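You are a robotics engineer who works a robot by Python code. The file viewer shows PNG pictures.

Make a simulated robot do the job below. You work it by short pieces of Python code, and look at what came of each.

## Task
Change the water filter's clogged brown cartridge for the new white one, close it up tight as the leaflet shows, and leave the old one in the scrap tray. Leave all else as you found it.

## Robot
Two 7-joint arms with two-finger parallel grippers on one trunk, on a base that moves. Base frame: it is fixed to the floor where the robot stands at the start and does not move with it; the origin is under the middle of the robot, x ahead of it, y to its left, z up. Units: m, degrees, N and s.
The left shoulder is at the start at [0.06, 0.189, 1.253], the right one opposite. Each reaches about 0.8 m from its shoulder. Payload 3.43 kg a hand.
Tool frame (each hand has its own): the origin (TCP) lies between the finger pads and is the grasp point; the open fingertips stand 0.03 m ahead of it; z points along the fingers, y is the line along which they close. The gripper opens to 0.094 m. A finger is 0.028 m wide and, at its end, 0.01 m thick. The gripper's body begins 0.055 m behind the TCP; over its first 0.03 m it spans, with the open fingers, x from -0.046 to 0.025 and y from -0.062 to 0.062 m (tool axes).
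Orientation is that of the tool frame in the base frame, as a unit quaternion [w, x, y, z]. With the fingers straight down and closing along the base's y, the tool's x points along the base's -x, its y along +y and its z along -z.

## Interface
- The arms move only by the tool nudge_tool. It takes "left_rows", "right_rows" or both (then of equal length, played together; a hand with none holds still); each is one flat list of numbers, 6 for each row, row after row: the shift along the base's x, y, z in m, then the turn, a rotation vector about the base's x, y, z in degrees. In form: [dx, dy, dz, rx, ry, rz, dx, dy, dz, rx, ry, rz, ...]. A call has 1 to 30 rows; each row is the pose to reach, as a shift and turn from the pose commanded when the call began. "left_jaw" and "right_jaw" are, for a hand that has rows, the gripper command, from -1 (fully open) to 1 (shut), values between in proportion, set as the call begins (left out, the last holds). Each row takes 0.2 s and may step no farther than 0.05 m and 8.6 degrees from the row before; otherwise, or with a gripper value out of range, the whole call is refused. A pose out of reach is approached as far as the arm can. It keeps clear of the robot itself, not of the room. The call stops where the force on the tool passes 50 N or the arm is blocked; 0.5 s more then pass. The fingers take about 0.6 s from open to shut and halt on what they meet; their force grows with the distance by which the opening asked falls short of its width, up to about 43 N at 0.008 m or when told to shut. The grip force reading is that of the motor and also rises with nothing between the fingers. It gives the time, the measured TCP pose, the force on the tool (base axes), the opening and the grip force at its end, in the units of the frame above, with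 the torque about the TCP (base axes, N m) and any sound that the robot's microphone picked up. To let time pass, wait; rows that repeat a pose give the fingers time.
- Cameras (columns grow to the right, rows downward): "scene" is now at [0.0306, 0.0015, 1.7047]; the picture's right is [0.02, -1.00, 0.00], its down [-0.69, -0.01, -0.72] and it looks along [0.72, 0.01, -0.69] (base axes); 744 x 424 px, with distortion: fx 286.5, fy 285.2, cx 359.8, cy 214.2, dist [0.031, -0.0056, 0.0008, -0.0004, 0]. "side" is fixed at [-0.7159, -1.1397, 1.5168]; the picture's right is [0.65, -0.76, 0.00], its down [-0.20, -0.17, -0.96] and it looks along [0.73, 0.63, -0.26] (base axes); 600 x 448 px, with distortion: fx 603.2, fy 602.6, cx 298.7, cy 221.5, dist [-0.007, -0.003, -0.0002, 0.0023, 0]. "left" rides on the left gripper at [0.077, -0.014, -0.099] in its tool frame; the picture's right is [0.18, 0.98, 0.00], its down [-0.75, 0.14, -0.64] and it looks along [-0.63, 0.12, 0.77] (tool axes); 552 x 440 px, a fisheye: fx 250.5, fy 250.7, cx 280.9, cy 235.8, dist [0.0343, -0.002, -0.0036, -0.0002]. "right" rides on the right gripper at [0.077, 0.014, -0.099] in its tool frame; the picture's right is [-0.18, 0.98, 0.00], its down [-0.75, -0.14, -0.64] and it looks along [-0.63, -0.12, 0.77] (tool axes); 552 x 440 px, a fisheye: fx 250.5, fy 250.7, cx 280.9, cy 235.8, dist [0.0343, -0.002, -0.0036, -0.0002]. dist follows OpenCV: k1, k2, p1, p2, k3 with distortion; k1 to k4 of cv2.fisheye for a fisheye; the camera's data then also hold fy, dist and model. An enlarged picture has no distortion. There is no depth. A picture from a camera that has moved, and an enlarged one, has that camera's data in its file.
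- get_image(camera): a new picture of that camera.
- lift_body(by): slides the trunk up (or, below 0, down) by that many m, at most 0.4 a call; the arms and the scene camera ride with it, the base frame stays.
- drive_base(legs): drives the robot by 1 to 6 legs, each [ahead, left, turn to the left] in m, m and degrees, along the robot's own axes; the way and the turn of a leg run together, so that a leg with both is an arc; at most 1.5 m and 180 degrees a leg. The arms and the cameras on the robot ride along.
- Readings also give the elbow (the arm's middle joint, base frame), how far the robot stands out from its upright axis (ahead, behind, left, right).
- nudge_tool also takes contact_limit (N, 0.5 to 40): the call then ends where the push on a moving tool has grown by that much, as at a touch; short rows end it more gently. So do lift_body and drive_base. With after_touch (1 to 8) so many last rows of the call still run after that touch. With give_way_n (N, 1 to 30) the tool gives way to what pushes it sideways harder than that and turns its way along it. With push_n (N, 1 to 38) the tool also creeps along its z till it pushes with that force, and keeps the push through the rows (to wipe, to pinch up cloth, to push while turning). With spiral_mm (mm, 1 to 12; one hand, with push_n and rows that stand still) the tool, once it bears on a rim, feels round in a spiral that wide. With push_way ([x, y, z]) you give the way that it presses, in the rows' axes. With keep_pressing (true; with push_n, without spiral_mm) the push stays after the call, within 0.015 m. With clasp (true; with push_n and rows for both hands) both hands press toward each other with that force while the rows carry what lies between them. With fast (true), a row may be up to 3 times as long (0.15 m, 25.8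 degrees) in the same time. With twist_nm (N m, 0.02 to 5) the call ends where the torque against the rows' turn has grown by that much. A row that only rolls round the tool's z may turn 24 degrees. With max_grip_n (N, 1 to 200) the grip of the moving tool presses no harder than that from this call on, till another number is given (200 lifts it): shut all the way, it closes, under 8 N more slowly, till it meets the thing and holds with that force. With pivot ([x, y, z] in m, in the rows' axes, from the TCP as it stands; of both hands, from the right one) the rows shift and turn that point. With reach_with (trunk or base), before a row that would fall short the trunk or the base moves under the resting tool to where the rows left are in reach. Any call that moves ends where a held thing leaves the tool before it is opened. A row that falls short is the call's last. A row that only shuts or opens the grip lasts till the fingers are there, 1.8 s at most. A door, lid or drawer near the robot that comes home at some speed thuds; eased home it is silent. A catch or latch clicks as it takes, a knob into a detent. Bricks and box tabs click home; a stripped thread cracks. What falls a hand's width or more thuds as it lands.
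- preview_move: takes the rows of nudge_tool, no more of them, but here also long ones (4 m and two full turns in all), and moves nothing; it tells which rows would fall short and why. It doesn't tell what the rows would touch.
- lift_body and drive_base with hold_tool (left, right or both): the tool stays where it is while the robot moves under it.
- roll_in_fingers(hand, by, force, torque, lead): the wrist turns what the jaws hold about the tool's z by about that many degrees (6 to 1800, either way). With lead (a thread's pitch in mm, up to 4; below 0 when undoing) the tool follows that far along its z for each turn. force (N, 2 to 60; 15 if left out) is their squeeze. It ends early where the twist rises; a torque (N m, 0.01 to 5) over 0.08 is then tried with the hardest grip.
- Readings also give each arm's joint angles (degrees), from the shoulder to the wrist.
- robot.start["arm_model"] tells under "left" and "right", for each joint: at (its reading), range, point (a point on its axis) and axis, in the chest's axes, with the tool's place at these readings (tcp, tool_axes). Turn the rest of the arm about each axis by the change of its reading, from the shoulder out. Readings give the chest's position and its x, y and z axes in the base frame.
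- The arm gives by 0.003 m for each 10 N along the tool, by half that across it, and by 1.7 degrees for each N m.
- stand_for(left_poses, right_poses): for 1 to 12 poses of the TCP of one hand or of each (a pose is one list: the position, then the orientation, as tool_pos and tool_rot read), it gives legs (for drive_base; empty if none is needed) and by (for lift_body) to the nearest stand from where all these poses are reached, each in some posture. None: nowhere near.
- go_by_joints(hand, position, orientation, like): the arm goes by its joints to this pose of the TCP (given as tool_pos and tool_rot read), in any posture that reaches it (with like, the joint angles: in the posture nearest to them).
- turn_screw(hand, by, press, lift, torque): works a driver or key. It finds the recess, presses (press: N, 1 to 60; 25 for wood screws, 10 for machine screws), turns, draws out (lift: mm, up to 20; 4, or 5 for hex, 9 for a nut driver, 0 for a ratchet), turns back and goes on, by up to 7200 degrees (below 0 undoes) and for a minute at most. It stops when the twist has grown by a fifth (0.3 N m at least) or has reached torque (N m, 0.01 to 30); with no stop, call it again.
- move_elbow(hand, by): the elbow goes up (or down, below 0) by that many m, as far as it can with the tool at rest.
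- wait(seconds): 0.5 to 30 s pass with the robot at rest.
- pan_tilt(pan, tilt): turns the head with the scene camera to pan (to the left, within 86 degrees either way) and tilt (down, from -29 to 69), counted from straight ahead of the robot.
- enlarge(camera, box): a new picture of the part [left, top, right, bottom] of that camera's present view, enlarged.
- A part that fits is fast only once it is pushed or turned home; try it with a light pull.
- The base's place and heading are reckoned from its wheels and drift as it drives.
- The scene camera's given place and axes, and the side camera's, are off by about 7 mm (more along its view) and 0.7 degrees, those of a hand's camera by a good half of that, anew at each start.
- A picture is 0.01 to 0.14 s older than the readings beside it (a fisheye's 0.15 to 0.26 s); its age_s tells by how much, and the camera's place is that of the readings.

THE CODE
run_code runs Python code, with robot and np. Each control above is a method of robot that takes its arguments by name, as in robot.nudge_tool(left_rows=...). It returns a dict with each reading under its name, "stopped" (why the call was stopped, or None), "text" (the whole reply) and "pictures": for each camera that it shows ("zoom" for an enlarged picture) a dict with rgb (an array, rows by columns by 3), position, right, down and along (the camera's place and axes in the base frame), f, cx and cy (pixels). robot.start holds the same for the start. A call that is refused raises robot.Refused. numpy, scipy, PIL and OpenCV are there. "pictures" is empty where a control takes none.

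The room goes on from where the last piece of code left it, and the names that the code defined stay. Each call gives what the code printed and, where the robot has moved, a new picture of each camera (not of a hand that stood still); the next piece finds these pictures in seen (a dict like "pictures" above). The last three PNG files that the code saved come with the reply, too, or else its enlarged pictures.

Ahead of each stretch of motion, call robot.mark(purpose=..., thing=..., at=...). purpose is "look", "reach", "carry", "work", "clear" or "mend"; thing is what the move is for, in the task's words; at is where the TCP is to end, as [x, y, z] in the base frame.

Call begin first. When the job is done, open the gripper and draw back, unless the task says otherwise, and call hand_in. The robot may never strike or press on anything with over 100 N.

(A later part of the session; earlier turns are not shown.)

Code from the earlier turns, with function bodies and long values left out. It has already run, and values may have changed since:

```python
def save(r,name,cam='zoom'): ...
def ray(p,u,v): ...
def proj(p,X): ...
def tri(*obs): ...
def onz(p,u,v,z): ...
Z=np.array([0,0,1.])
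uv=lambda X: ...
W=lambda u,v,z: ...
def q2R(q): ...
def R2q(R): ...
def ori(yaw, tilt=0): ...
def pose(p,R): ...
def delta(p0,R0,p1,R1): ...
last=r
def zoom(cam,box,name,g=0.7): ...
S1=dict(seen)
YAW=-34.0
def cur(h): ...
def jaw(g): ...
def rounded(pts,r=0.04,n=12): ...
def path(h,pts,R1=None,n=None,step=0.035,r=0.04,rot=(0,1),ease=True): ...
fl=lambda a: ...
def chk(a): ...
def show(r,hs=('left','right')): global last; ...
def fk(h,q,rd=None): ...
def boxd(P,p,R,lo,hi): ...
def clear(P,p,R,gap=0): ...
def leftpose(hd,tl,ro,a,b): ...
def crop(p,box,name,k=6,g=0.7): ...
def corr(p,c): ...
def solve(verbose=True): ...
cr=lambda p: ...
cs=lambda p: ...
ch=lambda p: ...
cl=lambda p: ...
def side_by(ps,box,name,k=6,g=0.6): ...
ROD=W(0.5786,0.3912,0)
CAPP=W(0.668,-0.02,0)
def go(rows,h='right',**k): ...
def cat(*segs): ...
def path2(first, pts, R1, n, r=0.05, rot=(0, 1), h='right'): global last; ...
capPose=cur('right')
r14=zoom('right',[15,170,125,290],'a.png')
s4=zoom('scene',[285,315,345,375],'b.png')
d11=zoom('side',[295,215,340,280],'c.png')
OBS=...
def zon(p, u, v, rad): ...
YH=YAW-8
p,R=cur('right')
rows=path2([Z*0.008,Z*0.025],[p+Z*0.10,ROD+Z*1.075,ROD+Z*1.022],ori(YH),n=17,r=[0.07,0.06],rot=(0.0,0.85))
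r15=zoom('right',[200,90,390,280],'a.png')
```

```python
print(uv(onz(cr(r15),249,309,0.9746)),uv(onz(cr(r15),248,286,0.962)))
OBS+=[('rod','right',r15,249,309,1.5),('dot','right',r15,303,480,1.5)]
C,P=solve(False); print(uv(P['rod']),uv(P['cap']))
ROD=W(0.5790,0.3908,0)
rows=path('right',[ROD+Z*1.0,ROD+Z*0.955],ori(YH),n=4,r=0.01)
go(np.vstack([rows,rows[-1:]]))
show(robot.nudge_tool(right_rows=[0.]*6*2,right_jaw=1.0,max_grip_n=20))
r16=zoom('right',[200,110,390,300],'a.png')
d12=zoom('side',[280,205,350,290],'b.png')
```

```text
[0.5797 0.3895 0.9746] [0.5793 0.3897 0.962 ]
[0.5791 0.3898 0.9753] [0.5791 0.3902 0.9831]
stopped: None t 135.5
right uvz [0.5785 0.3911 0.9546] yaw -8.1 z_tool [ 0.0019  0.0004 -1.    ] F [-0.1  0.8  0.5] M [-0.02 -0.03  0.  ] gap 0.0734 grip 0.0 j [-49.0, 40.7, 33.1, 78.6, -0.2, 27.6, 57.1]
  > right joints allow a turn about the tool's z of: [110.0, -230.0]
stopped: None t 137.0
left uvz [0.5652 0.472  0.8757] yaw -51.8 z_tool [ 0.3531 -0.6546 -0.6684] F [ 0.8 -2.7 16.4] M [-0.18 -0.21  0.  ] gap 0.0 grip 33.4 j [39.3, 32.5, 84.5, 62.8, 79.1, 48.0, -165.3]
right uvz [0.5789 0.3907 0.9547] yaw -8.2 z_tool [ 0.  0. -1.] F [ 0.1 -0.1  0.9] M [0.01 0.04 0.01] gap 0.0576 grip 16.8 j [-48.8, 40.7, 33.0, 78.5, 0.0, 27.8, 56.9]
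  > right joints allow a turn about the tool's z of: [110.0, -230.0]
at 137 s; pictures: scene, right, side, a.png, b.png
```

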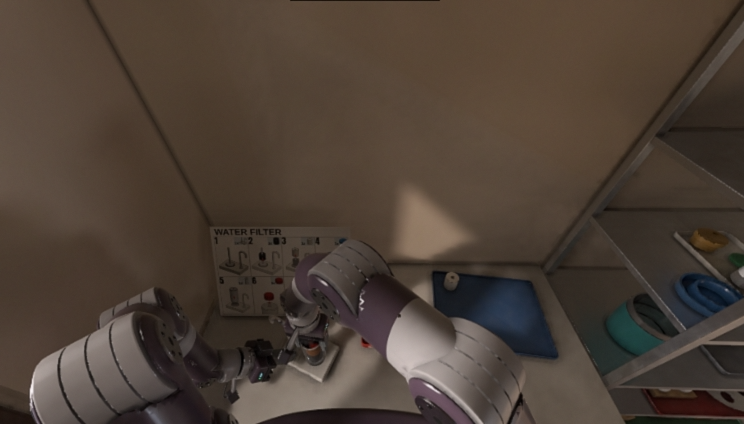

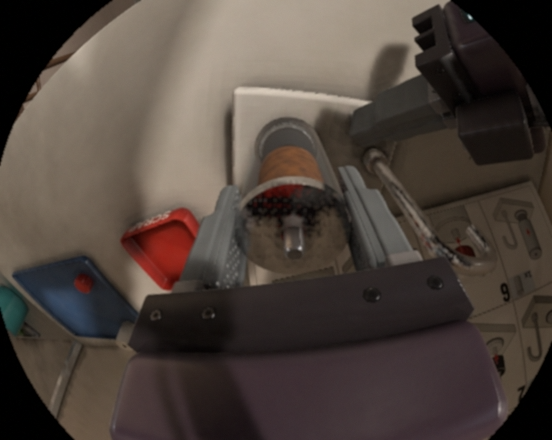

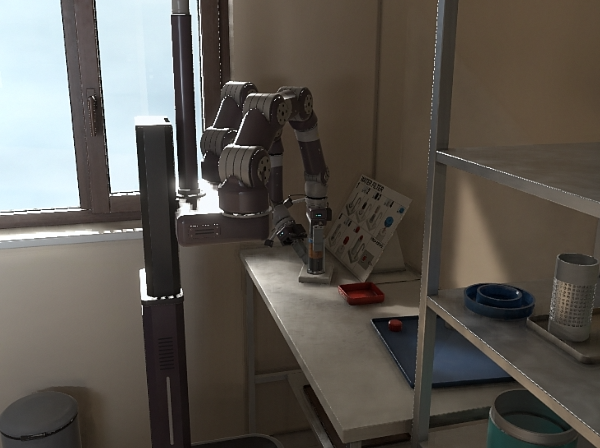

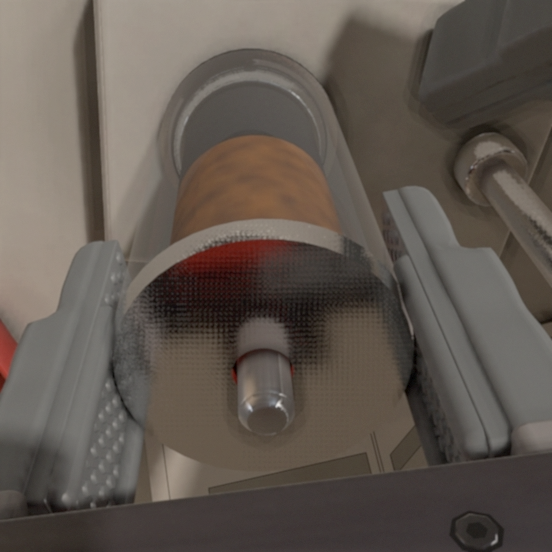

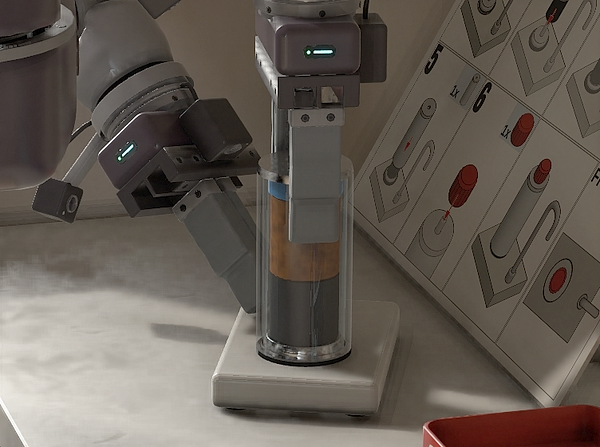

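```python
housePose=cur('right'); OBS+=[('rod','right',r16,266,413,2)]
HP=W(0.655,-0.115,0)
robot.mark(purpose='carry',thing='clear housing, to the blue tray',at=fl(HP+Z*0.932))
r=go(np.array([[0,0,0.004*i,0,0,0] for i in range(1,5)]),contact_limit=12)
if not r['stopped']:
    p,R=cur('right'); top=housePose[0]+Z*0.135
    first=[(top-p)*f for f in (0.1,0.25,0.43,0.62,0.81,1.0)]
    rows=path2(first,[top+Z*0.025,HP+Z*1.04,HP+Z*0.941],ori(YH),n=17,r=[0.018,0.08])
    print(chk(rows))
    for w in rows: print(uv(p+w[:3]))
    go(rows)
    show(robot.nudge_tool(right_rows=fl([[0,0,-0.003*i,0,0,0] for i in range(1,7)]),contact_limit=2.5),['right'])
    r17=zoom('right',[200,110,390,300],'a.png')
    d13=zoom('side',[295,215,340,280],'b.png')
    s5=zoom('scene',[285,315,345,375],'c.png')
```

```text
stopped: None t 138.3
right uvz [0.5781 0.3905 0.9706] yaw -8.1 z_tool [ 0.0009 -0.0039 -1.    ] F [-0.1  0.2 -0.7] M [-0.01 -0.03  0.01] gap 0.0576 grip 16.7 j [-49.0, 38.3, 32.6, 79.9, -0.4, 29.2, 57.4]
  > right joints allow a turn about the tool's z of: [110.0, -230.0]
(23, np.float64(0.044639741732965636), np.float64(0.014519614407024806))
[0.5781 0.3905 0.9825]
[0.5783 0.3906 1.0004]
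[0.5784 0.3906 1.0218]
[0.5786 0.3906 1.0444]
[0.5787 0.3907 1.0671]
[0.5789 0.3907 1.0897]
[0.5795 0.3864 1.1094]
[0.5834 0.361  1.1103]
[0.588  0.3304 1.1058]
[0.5932 0.2958 1.1007]
[0.5989 0.2579 1.0951]
[0.605  0.2175 1.0891]
[0.6113 0.1753 1.0829]
[0.6178 0.132  1.0765]
[0.6244 0.0883 1.07  ]
[0.6309 0.045  1.0636]
[0.6373 0.0028 1.0574]
[ 0.6434 -0.0376  1.0514]
[ 0.6488 -0.074   1.0399]
[ 0.6527 -0.1     1.0167]
[ 0.6546 -0.112   0.9881]
[ 0.655  -0.1149  0.9619]
[ 0.655 -0.115  0.941]
stopped: None t 144.1
right uvz [ 0.6554 -0.1145  0.9435] yaw -8.2 z_tool [ 0.0004 -0.0019 -1.    ] F [ 0.4 -0.7  0.1] M [-0.02  0.01  0.02] gap 0.0576 grip 16.8 j [27.7, 39.0, 36.0, 81.8, -0.1, 23.0, -19.5]
  > right joints allow a turn about the tool's z of: [190.0, -150.0]
stopped: stopped in row 5 (right hand): the force on the tool changed by as much as was asked; the commanded pose now lies on the row's line, as far along as the tool got t 145.7
right uvz [ 0.6565 -0.1158  0.932 ] yaw -8.1 z_tool [ 0.  0. -1.] F [-0.8 -0.2 -0.2] M [-0.04  0.02  0.01] gap 0.0576 grip 16.7 j [27.6, 40.7, 36.2, 80.7, -0.1, 22.3, -19.5]
  > right joints allow a turn about the tool's z of: [190.0, -150.0]
  > stopped in row 5 (right hand): the force on the tool changed by as much as was asked; the commanded pose now lies on the row's line, as far along as the tool got
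at 146 s; pictures: scene, right, side, a.png, b.png, c.png
```

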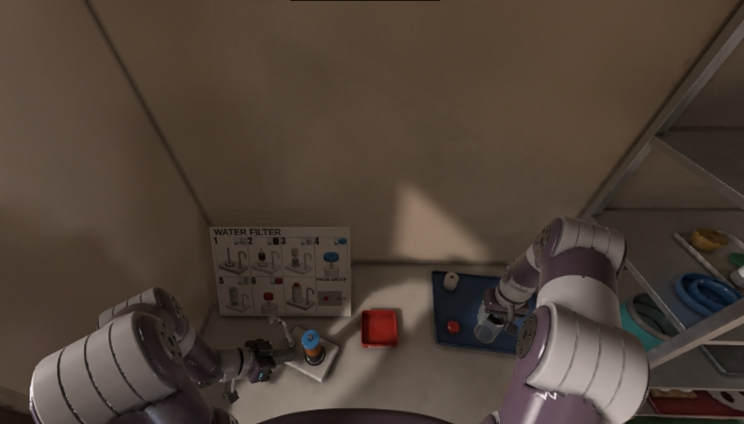

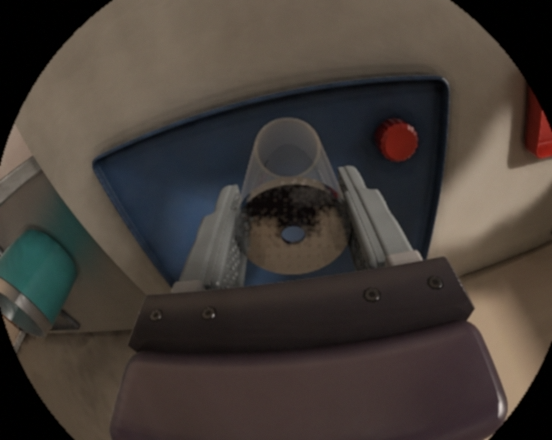

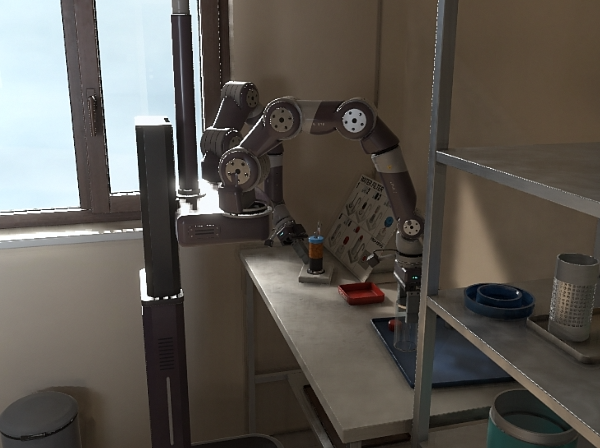

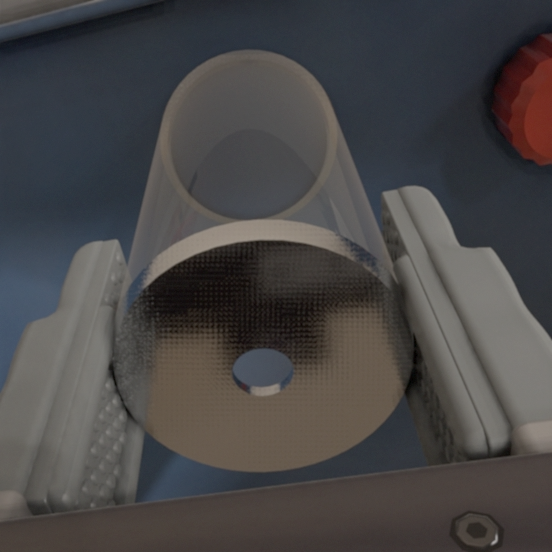

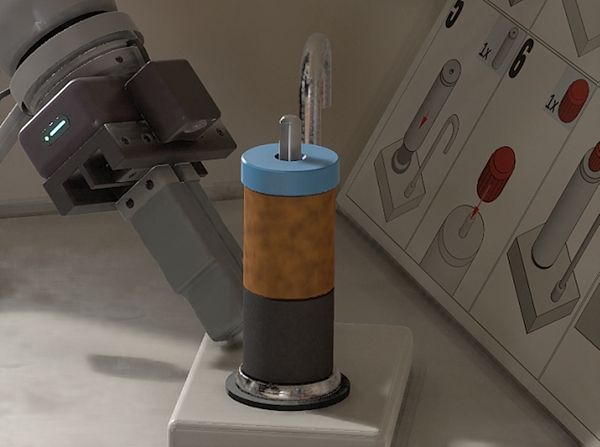

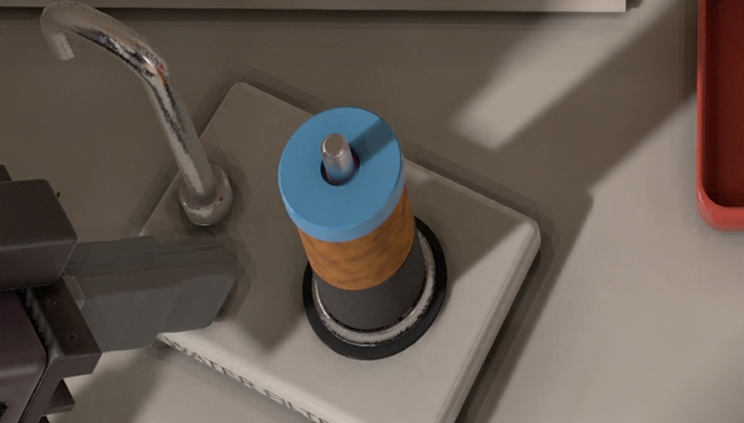

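```python
print('washer top',zon(cs(d13),290,171,0.0225),'bottom',zon(cs(d13),290,195,0.0225))
housePark=cur('right')
robot.mark(purpose='clear',thing='clear housing',at=fl(housePark[0]+Z*0.06))
show(robot.nudge_tool(right_rows=[0.]*6*2,right_jaw=jaw(0.074)),['right'])
housePark2=cur('right')
p,R=cur('right')
rows=path2([Z*0.01,Z*0.028],[p+Z*0.085,ROD+Z*1.045,ROD+Z*1.005],ori(YH),n=16,r=[0.035,0.04])
print(chk(rows))
for w in rows: print(uv(p+w[:3]))
robot.mark(purpose='reach',thing='blue washer',at=fl(ROD+Z*0.9765))
go(rows)
rows=path('right',[ROD+Z*0.9765],ori(YH),n=3)
go(np.vstack([rows,rows[-1:]]),right_jaw=jaw(0.062))
r18=zoom('right',[200,110,390,300],'a.png')
d14=zoom('side',[295,215,340,280],'b.png')
```

```text
washer top 0.9561239091637891 bottom 0.9446932254316155
stopped: None t 146.4
right uvz [ 0.6561 -0.1159  0.9317] yaw -8.1 z_tool [ 0.  0. -1.] F [ 0.4  0.3 -0.4] M [-0.04 -0.01 -0.01] gap 0.0744 grip 0.0 j [27.7, 40.8, 36.2, 80.7, 0.0, 22.2, -19.6]
  > right joints allow a turn about the tool's z of: [190.0, -150.0]
(18, np.float64(0.045314776114828606), np.float64(0.005717601589085741))
[ 0.6561 -0.1159  0.9417]
[ 0.6561 -0.1159  0.9597]
[ 0.6561 -0.1159  0.9811]
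[ 0.655  -0.1085  1.007 ]
[ 0.6506 -0.0796  1.0187]
[ 0.645  -0.0433  1.0208]
[ 0.639  -0.0036  1.023 ]
[0.6326 0.0386 1.0253]
[0.6259 0.0825 1.0278]
[0.6191 0.1272 1.0303]
[0.6123 0.1719 1.0328]
[0.6056 0.2158 1.0352]
[0.5992 0.258  1.0376]
[0.5932 0.2977 1.0398]
[0.5876 0.334  1.0418]
[0.5828 0.3661 1.0418]
[0.5796 0.3868 1.0259]
[0.579  0.3908 1.005 ]
stopped: None t 151.0
right uvz [0.5785 0.3916 1.0033] yaw -7.7 z_tool [ 0.0058  0.0014 -1.    ] F [-0.2 -0.3 -0.3] M [ 0.02 -0.01 -0.01] gap 0.0744 grip 0.0 j [-49.0, 34.0, 31.3, 82.2, -0.3, 32.2, 56.8]
  > right joints allow a turn about the tool's z of: [110.0, -220.0]
stopped: None t 152.2
right uvz [0.5788 0.3905 0.9768] yaw -8.2 z_tool [-0.0054 -0.0033 -1.    ] F [ 0.5 -0.2 -0.2] M [ 0.03 -0.02  0.  ] gap 0.0623 grip 0.0 j [-48.7, 37.8, 32.1, 80.2, 0.3, 30.2, 56.5]
  > right joints allow a turn about the tool's z of: [110.0, -220.0]
at 152 s; pictures: scene, right, side, a.png, b.png
```

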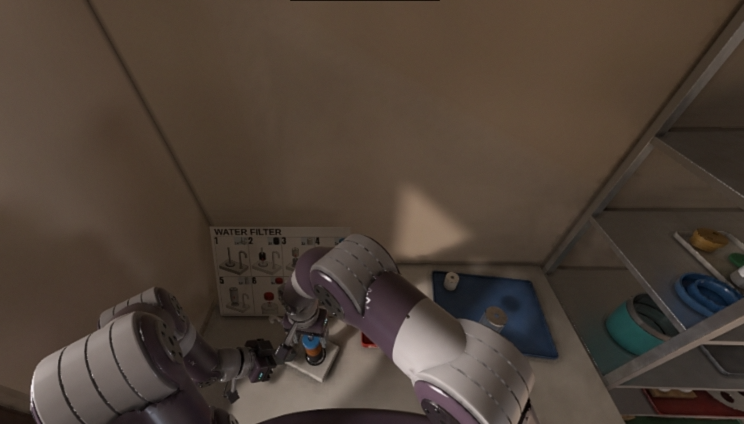

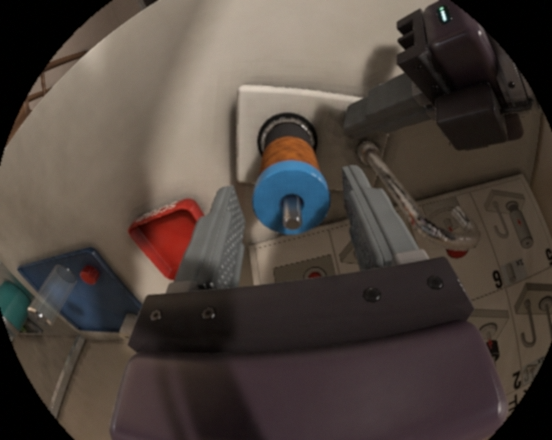

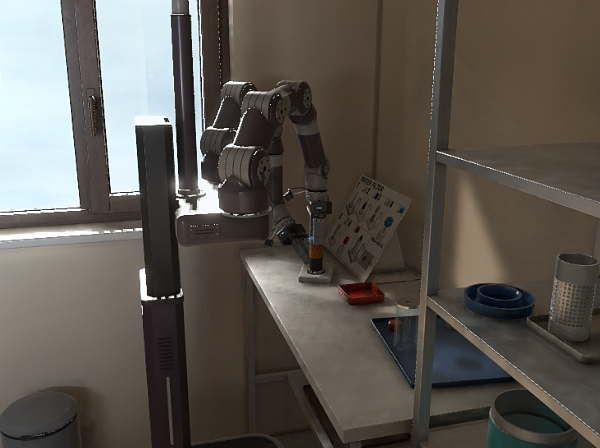

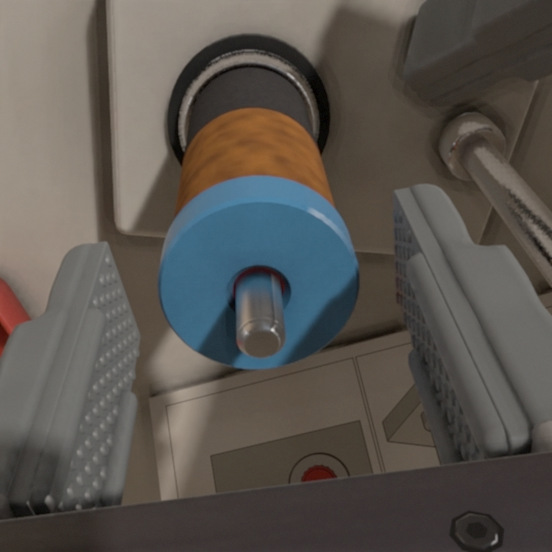

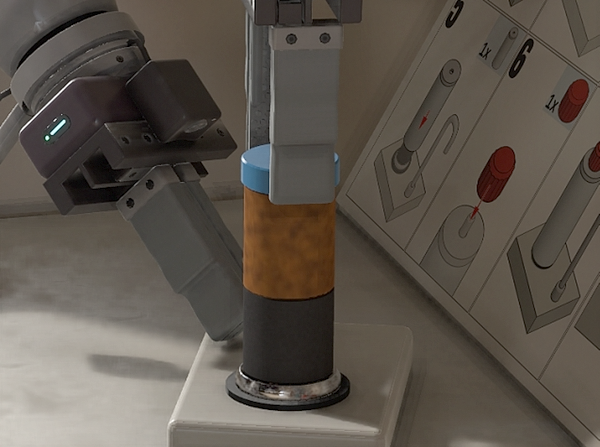

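```python
OBS+=[('rod','right',r18,261,343,2)]
show(robot.nudge_tool(right_rows=[0.]*6*2,right_jaw=1.0,max_grip_n=15),['right'])
washPose=cur('right'); r19=zoom('right',[200,110,390,300],'a.png')
WP=W(0.742,-0.03,0)
assert 0.040<last['right_finger_gap']<0.047
robot.mark(purpose='carry',thing='blue washer, to the blue tray',at=fl(WP+Z*0.855))
p,R=cur('right')
rows=path2([Z*0.004,Z*0.012,Z*0.024,Z*0.036],[p+Z*0.058,WP+W(0,0.01,0.96),WP+Z*0.863],ori(YH),n=16,r=[0.016,0.07])
print(chk(rows))
for w in rows: print(uv(p+w[:3]))
go(rows)
show(robot.nudge_tool(right_rows=fl([[0,0,-0.003*i,0,0,0] for i in range(1,7)]),contact_limit=2.5),['right'])
r20=zoom('right',[200,110,390,300],'b.png')
d15=zoom('side',[295,215,340,280],'c.png')
```

```text
stopped: None t 154.2
right uvz [0.5791 0.3905 0.9773] yaw -8.2 z_tool [-0.0039 -0.0009 -1.    ] F [-0.4 -0.3  2.2] M [-0.05 -0.01  0.03] gap 0.043 grip 13.3 j [-48.7, 37.7, 32.1, 80.2, 0.3, 30.2, 56.5]
  > right joints allow a turn about the tool's z of: [110.0, -220.0]
(20, np.float64(0.04216651128489207), np.float64(0.01894609099243102))
[0.5791 0.3905 0.9813]
[0.5791 0.3905 0.9893]
[0.5791 0.3905 1.0013]
[0.5791 0.3905 1.0133]
[0.5811 0.3856 1.0315]
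[0.5903 0.3624 1.0301]
[0.6013 0.3346 1.025 ]
[0.6138 0.3032 1.0193]
[0.6274 0.269  1.013 ]
[0.6418 0.2325 1.0063]
[0.6569 0.1946 0.9994]
[0.6722 0.156  0.9923]
[0.6875 0.1173 0.9852]
[0.7026 0.0794 0.9782]
[0.717  0.043  0.9715]
[0.7297 0.0103 0.959 ]
[ 0.7381 -0.0128  0.9357]
[ 0.7415 -0.0241  0.908 ]
[ 0.742  -0.028   0.8829]
[ 0.742 -0.03   0.863]
stopped: None t 159.4
right uvz [ 0.741  -0.0294  0.8626] yaw -8.1 z_tool [-0.0019 -0.0004 -1.    ] F [ 0.1 -0.9 -0.3] M [0.02 0.   0.  ] gap 0.043 grip 12.6 j [13.0, 61.2, 29.3, 62.1, -0.1, 27.5, -4.8]
  > right joints allow a turn about the tool's z of: [170.0, -160.0]
stopped: stopped in row 4 (right hand): the force on the tool changed by as much as was asked; the commanded pose now lies on the row's line, as far along as the tool got t 160.8
right uvz [ 0.7426 -0.0298  0.8571] yaw -8.1 z_tool [-0.0015 -0.0024 -1.    ] F [ 0.4 -0.1  0. ] M [-0.03  0.01 -0.03] gap 0.043 grip 12.8 j [12.9, 62.4, 29.2, 61.2, -0.2, 27.2, -4.7]
  > right joints allow a turn about the tool's z of: [170.0, -160.0]
  > stopped in row 4 (right hand): the force on the tool changed by as much as was asked; the commanded pose now lies on the row's line, as far along as the tool got
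at 161 s; pictures: scene, right, side, a.png, b.png, c.png
```

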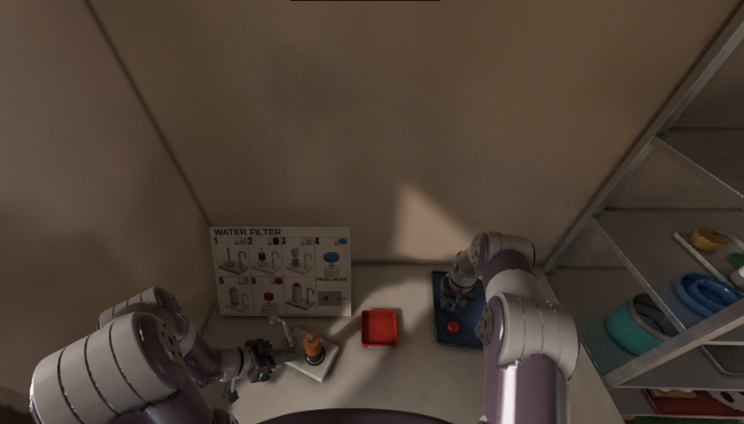

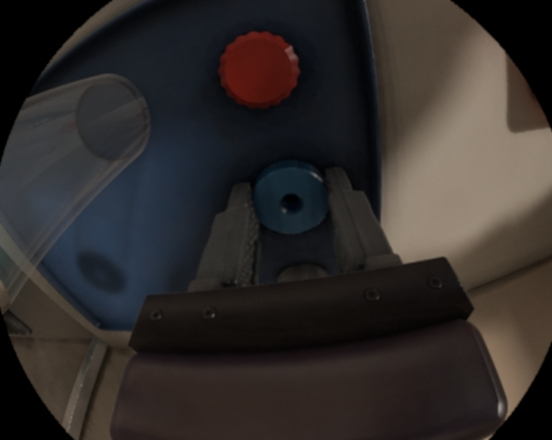

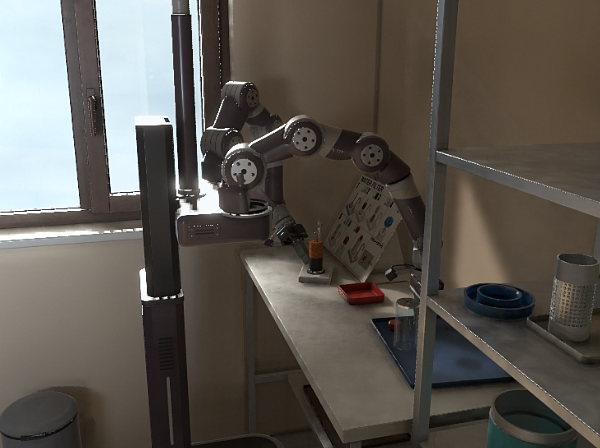

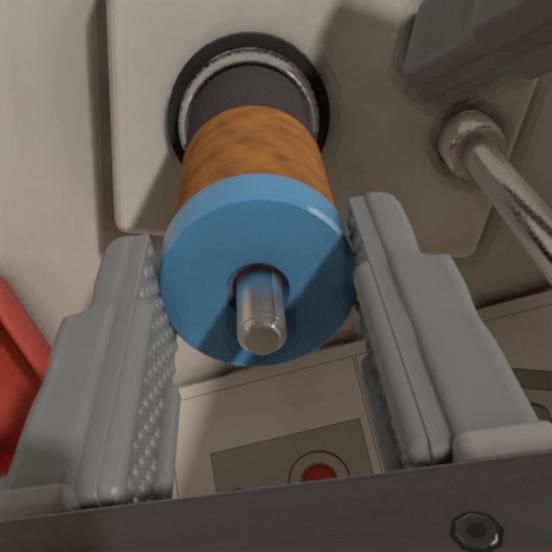

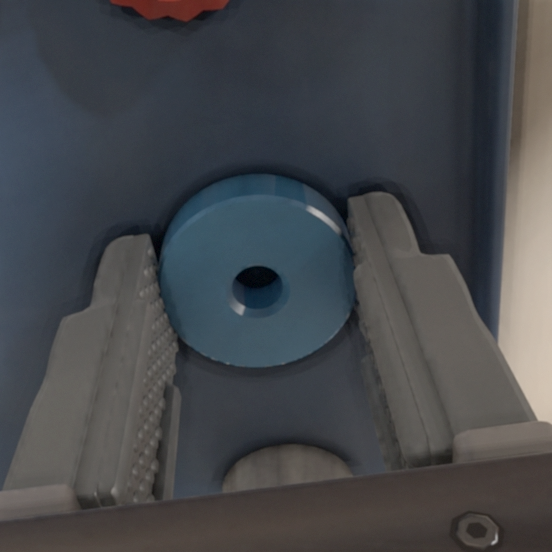

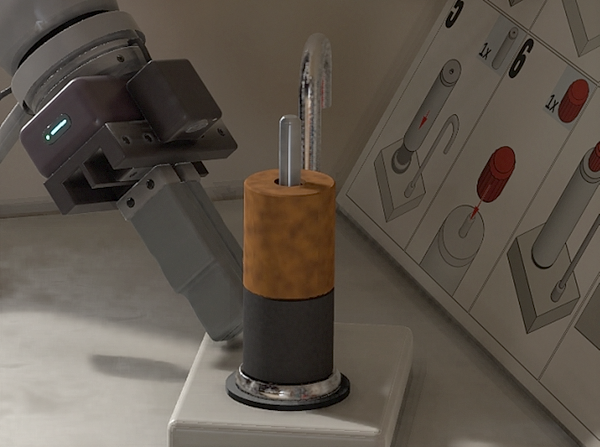

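```python
Q=np.array([onz(cr(S1['right']),*p,0.848) for p in [(320,148),(391,141),(394,205),(326,213)]]); print(uv(Q.mean(0)))
Q2=np.array([onz(ch(S1['scene']),*p,0.848) for p in [(362,311),(397,310),(397,344),(361,344)]]); print(uv(Q2.mean(0)))
robot.mark(purpose='clear',thing='blue washer',at=fl(cur('right')[0]+Z*0.05))
washPark=cur('right')
show(robot.nudge_tool(right_rows=[0.]*6*2,right_jaw=jaw(0.062)),['right'])
washPark2=cur('right')
p,R=cur('right')
rows=path2([Z*0.008,Z*0.025],[p+W(0,0.005,0.10),ROD+Z*1.05,ROD+Z*0.985],ori(YH),n=16,r=[0.06,0.045])
print(chk(rows))
for w in rows: print(uv(p+w[:3]))
robot.mark(purpose='reach',thing='old brown cartridge',at=fl(ROD+Z*0.945))
go(rows)
rows=path('right',[ROD+Z*0.945],ori(YH),n=3)
go(np.vstack([rows,rows[-1:]]))
r21=zoom('right',[200,110,390,300],'a.png')
show(robot.nudge_tool(right_rows=[0.]*6*2,right_jaw=1.0,max_grip_n=15),['right'])
brownPose=cur('right')
r22=zoom('right',[200,110,390,300],'b.png')
d16=zoom('side',[295,215,340,280],'c.png')
```

```text
[0.6603 0.2077 0.848 ]
[0.6638 0.2068 0.848 ]
stopped: None t 161.5
right uvz [ 0.7431 -0.03    0.8573] yaw -8.1 z_tool [-0.0019 -0.0004 -1.    ] F [ 0.7  0.2 -0.4] M [-0.05  0.02 -0.03] gap 0.0619 grip 0.0 j [12.9, 62.4, 29.1, 61.2, -0.2, 27.3, -4.8]
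  > right joints allow a turn about the tool's z of: [170.0, -160.0]
(18, np.float64(0.04356748665555541), np.float64(0.009166084633253344))
[ 0.7431 -0.03    0.8653]
[ 0.7431 -0.03    0.8823]
[ 0.743  -0.0284  0.9029]
[ 0.7412 -0.0222  0.9283]
[ 0.7349 -0.0048  0.953 ]
[0.7235 0.0248 0.9681]
[0.7096 0.0599 0.9762]
[0.6948 0.0974 0.9846]
[0.6795 0.1363 0.9933]
[0.6638 0.176  1.0021]
[0.6481 0.2157 1.011 ]
[0.6328 0.2546 1.0196]
[0.618 0.292 1.028]
[0.6041 0.3272 1.0358]
[0.5913 0.3596 1.0422]
[0.5812 0.3851 1.0309]
[0.579  0.3908 1.0056]
[0.579  0.3908 0.985 ]
stopped: None t 166.1
right uvz [0.5784 0.3905 0.9845] yaw -7.7 z_tool [ 0.0034  0.0029 -1.    ] F [ 0.9 -0.   0.5] M [ 0.02  0.   -0.02] gap 0.0619 grip 0.1 j [-48.9, 36.2, 32.4, 81.1, -0.1, 30.0, 56.6]
  > right joints allow a turn about the tool's z of: [110.0, -220.0]
stopped: None t 167.4
right uvz [0.5787 0.3911 0.9446] yaw -7.9 z_tool [ 0.0005 -0.0019 -1.    ] F [-0.3 -0.2 -0.4] M [ 0.01 -0.01 -0.01] gap 0.0619 grip 0.1 j [-49.0, 42.2, 33.3, 77.6, -0.2, 26.9, 57.1]
  > right joints allow a turn about the tool's z of: [110.0, -230.0]
stopped: None t 169.3
right uvz [0.5775 0.3898 0.945 ] yaw -8.1 z_tool [-0.003  -0.0048 -1.    ] F [-0.5  0.9  1.6] M [ 0.06  0.03 -0.02] gap 0.0405 grip 13.2 j [-49.0, 42.2, 33.2, 77.5, -0.2, 27.3, 57.1]
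  > right joints allow a turn about the tool's z of: [110.0, -230.0]
at 169 s; pictures: scene, right, side, a.png, b.png, c.png
```

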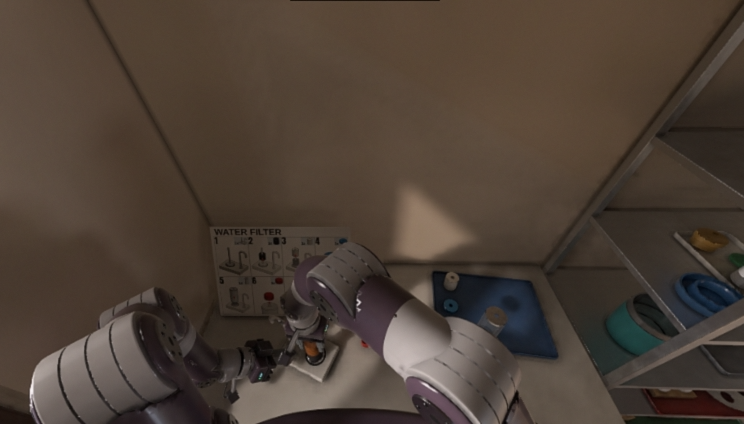

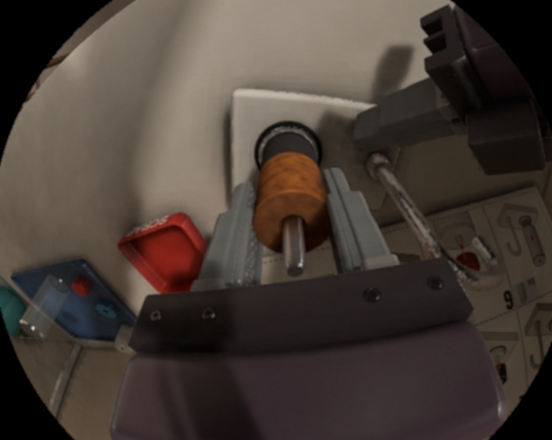

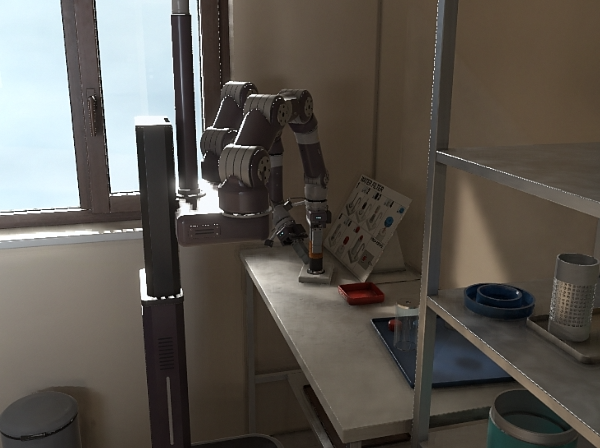

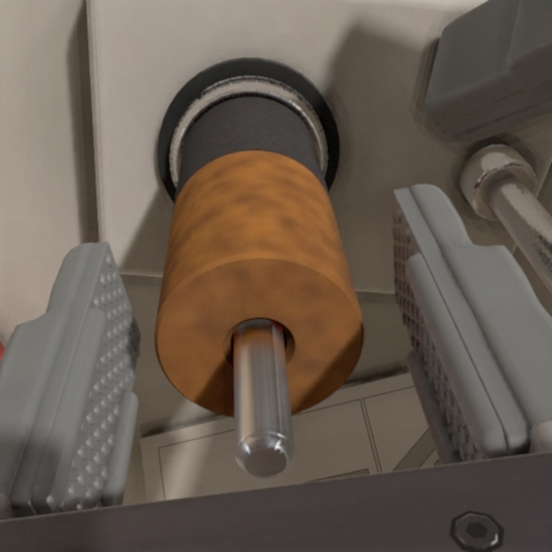

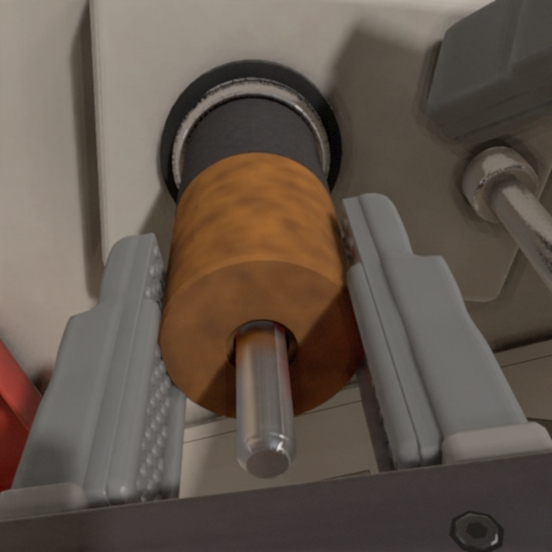

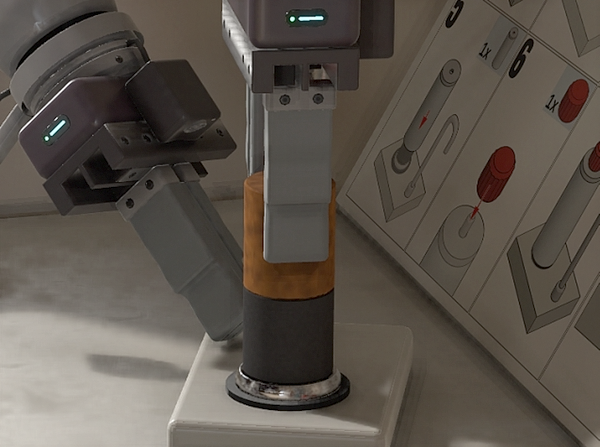

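```python
OBS+=[('rod','right',r21,265,461,2)]
SP=W(0.661,0.2075,0)
robot.mark(purpose='carry',thing='old brown cartridge, to the scrap tray',at=fl(SP+Z*0.876))
r=go(np.array([[0.0005*i/3,0,0.004*i,0,0,0] for i in range(1,4)]),contact_limit=10)
if not r['stopped']:
    p,R=cur('right'); top=ROD+W(-0.0005,0,1.03)
    first=[(top-p)*f for f in (0.13,0.33,0.55,0.78,1.0)]
    rows=path2(first,[top+Z*0.022,SP+Z*0.99,SP+Z*0.884],ori(YH),n=11,r=[0.016,0.06])
    print(chk(rows))
    for w in rows: print(uv(p+w[:3]))
    go(rows)
    show(robot.nudge_tool(right_rows=fl([[0,0,-0.003*i,0,0,0] for i in range(1,7)]),contact_limit=2.5),['right'])
    r23=zoom('right',[200,110,390,300],'a.png')
    d17=zoom('side',[295,215,340,280],'b.png')
    d18=zoom('side',[330,255,395,315],'c.png')
```

```text
stopped: None t 170.3
right uvz [0.5796 0.392  0.956 ] yaw -8.1 z_tool [-0.0011 -0.0043 -1.    ] F [ 0.2 -1.  -0.1] M [ 0.01 -0.   -0.03] gap 0.0405 grip 12.8 j [-49.0, 40.7, 32.8, 78.3, -0.4, 28.4, 57.3]
  > right joints allow a turn about the tool's z of: [110.0, -230.0]
(16, np.float64(0.035698609343549806), np.float64(0.024741000724735878))
[0.5794 0.3919 0.9656]
[0.5792 0.3916 0.9804]
[0.579  0.3913 0.9967]
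[0.5787 0.3911 1.0137]
[0.5785 0.3908 1.03  ]
[0.5801 0.3872 1.0468]
[0.5897 0.3659 1.0436]
[0.6012 0.3404 1.0349]
[0.6141 0.3117 1.0252]
[0.6278 0.2812 1.0149]
[0.6418 0.2503 1.0039]
[0.6535 0.2242 0.9842]
[0.6597 0.2104 0.9554]
[0.661  0.2075 0.9263]
[0.661  0.2075 0.902 ]
[0.661  0.2075 0.884 ]
stopped: None t 174.1
right uvz [0.6606 0.205  0.8853] yaw -7.9 z_tool [ 0.0043 -0.001  -1.    ] F [-0.1  0.4 -0.9] M [-0.01 -0.03 -0.01] gap 0.0405 grip 12.7 j [-20.5, 46.1, 39.2, 78.9, -0.4, 15.7, 28.9]
  > right joints allow a turn about the tool's z of: [140.0, -200.0]
stopped: stopped in row 5 (right hand): the force on the tool changed by as much as was asked; the commanded pose now lies on the row's line, as far along as the tool got t 175.7
right uvz [0.6594 0.2066 0.8776] yaw -7.9 z_tool [ 0.0043 -0.001  -1.    ] F [-0.4 -0.   0.1] M [ 0.02  0.03 -0.01] gap 0.0405 grip 12.6 j [-20.7, 47.8, 39.3, 77.7, -0.5, 15.1, 29.1]
  > right joints allow a turn about the tool's z of: [140.0, -200.0]
  > stopped in row 5 (right hand): the force on the tool changed by as much as was asked; the commanded pose now lies on the row's line, as far along as the tool got
at 176 s; pictures: scene, right, side, a.png, b.png, c.png
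```

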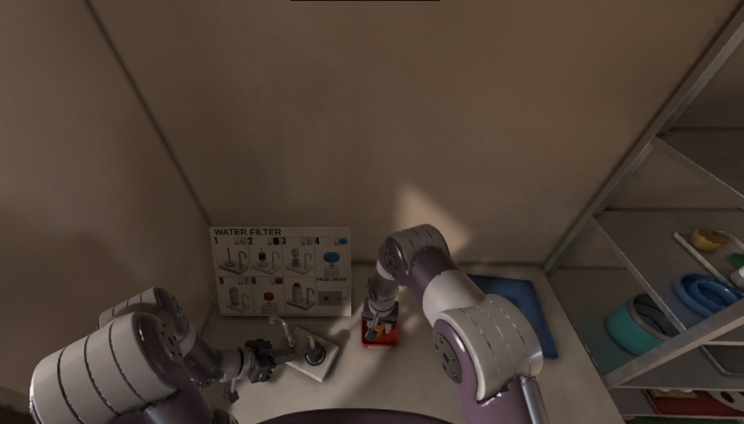

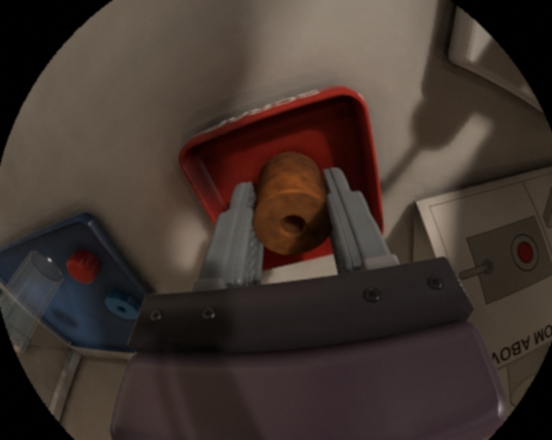

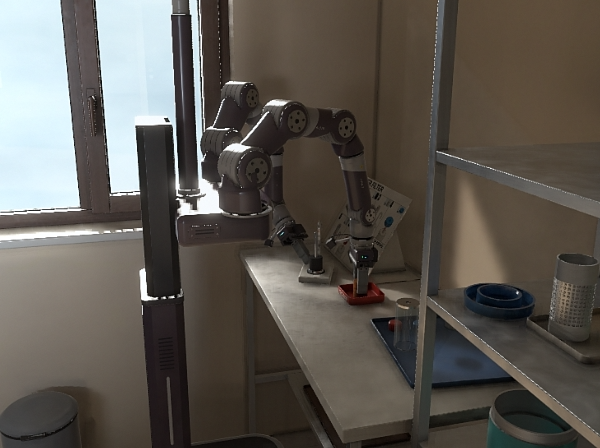

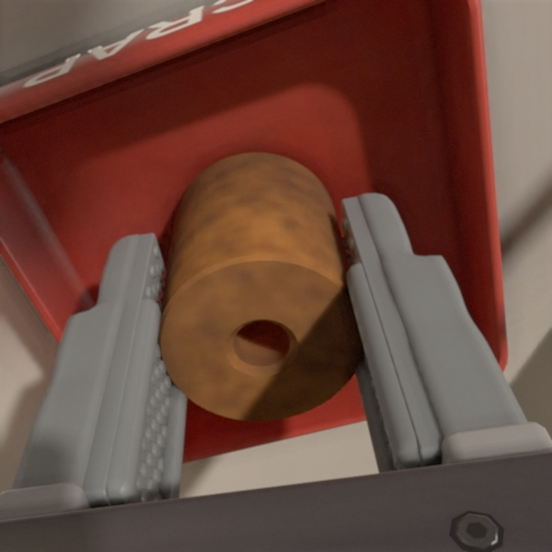

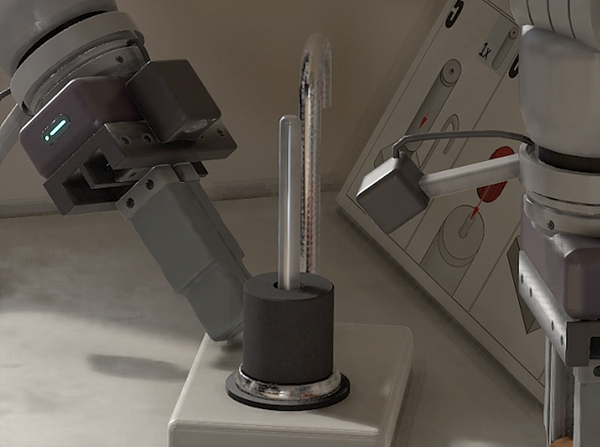

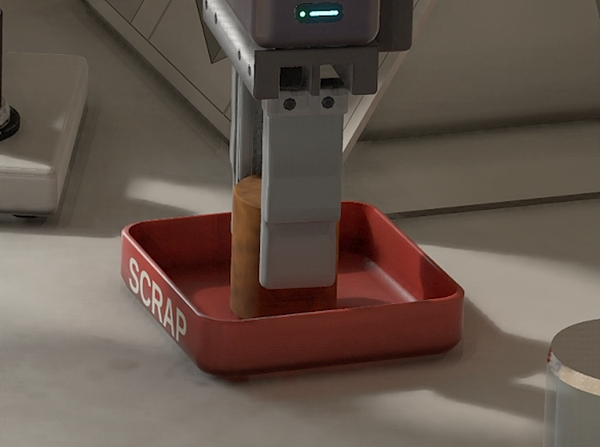

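```python
C,P=solve(False); print(uv(P['rod']),uv(P['white']))
WH=P['white']*[1,1,0]
robot.mark(purpose='clear',thing='old brown cartridge',at=fl(cur('right')[0]+Z*0.06))
show(robot.nudge_tool(right_rows=[0.]*6*2,right_jaw=jaw(0.058)),['right'])
p,R=cur('right')
rows=path2([Z*0.01,Z*0.027],[p+Z*0.075,WH+Z*0.96,WH+Z*0.918],ori(YH),n=11,r=[0.03,0.04])
print(chk(rows))
for w in rows: print(uv(p+w[:3]))
robot.mark(purpose='reach',thing='new white cartridge',at=fl(WH+Z*0.875))
go(rows)
r24=zoom('right',[200,90,390,280],'a.png')
```

```text
[0.5791 0.3899 0.9744] [ 0.8245 -0.0455  0.8742]
stopped: None t 176.4
right uvz [0.6603 0.2068 0.8743] yaw -7.9 z_tool [ 0.0043 -0.001  -1.    ] F [ 0.6 -0.3  0.2] M [-0.01  0.01  0.03] gap 0.0582 grip 0.2 j [-20.6, 47.9, 39.2, 77.6, -0.5, 15.1, 29.0]
  > right joints allow a turn about the tool's z of: [140.0, -200.0]
(13, np.float64(0.041358726601355755), np.float64(0.023849207589030537))
[0.6603 0.2068 0.8843]
[0.6603 0.2068 0.9013]
[0.6604 0.2067 0.9221]
[0.6672 0.1962 0.946 ]
[0.6853 0.1684 0.9509]
[0.7061 0.1365 0.9523]
[0.7282 0.1025 0.9537]
[0.7507 0.0679 0.9552]
[0.7728 0.0339 0.9566]
[0.7936 0.002  0.958 ]
[ 0.812  -0.0263  0.9567]
[ 0.8229 -0.0431  0.9385]
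[ 0.8245 -0.0455  0.918 ]
stopped: None t 179.5
right uvz [ 0.824  -0.0464  0.9205] yaw -7.9 z_tool [-0.0028  0.0034 -1.    ] F [-0.2 -0.5 -0.2] M [0.02 0.03 0.02] gap 0.0582 grip 0.0 j [12.7, 71.7, 14.7, 44.8, 0.1, 49.0, -4.8]
  > right joints allow a turn about the tool's z of: [170.0, -160.0]
at 179 s; pictures: scene, right, side, a.png
```

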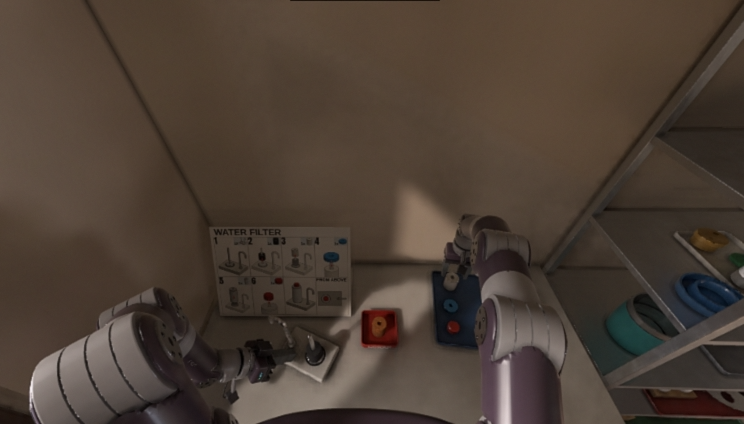

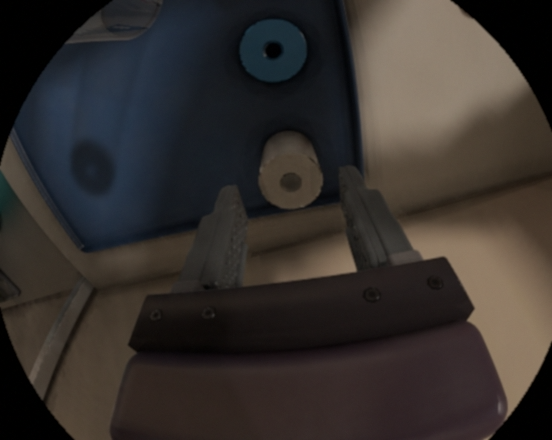

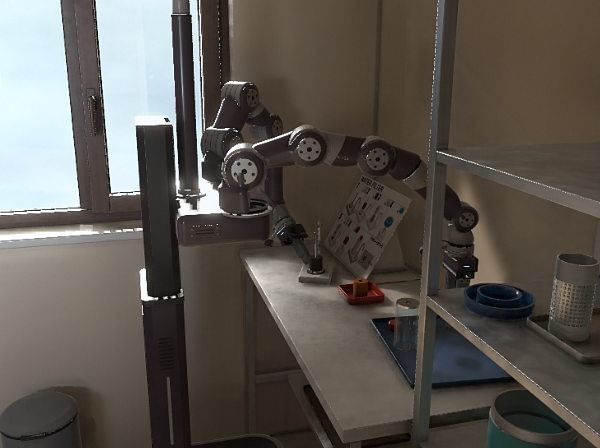

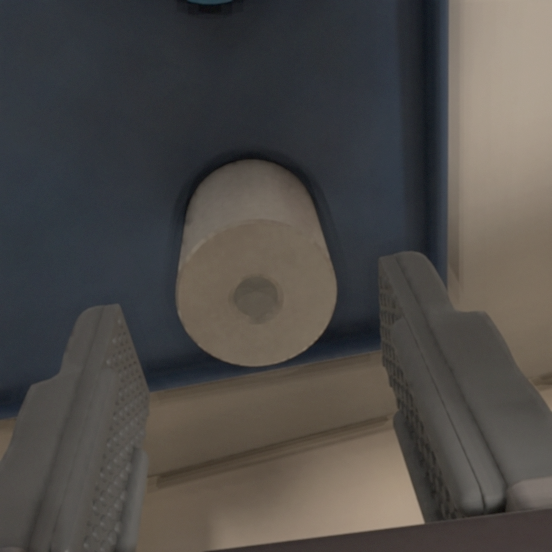

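```python
X=onz(cr(r24),257,299,0.8745);print(uv(X))
WH=X*[1,1,0]
rows=path('right',[WH+Z*0.875],ori(YH),n=4)
go(np.vstack([rows,rows[-1:]]))
show(robot.nudge_tool(right_rows=[0.]*6*2,right_jaw=1.0,max_grip_n=15),['right'])
whitePose=cur('right')
r25=zoom('right',[200,110,390,300],'a.png')
side_by([r23,r25],(130,130,400,440),'b.png',2)
```

```text
[ 0.8239 -0.0455  0.8745]
stopped: None t 181.7
right uvz [ 0.8242 -0.0443  0.873 ] yaw -7.9 z_tool [-0.0019 -0.0005 -1.    ] F [ 0.4  1.  -1. ] M [ 0.02 -0.01 -0.03] gap 0.0582 grip 0.1 j [12.5, 80.5, 12.7, 39.0, 0.0, 47.9, -4.6]
  > right joints allow a turn about the tool's z of: [170.0, -160.0]
stopped: None t 183.5
right uvz [ 0.8235 -0.045   0.8731] yaw -7.9 z_tool [-0.0048  0.003  -1.    ] F [-0.6  0.8 -0.5] M [ 0.04 -0.02  0.  ] gap 0.0413 grip 11.5 j [12.6, 80.6, 12.6, 38.9, 0.1, 48.1, -4.7]
  > right joints allow a turn about the tool's z of: [170.0, -160.0]
at 184 s; pictures: scene, right, side, a.png, b.png
```

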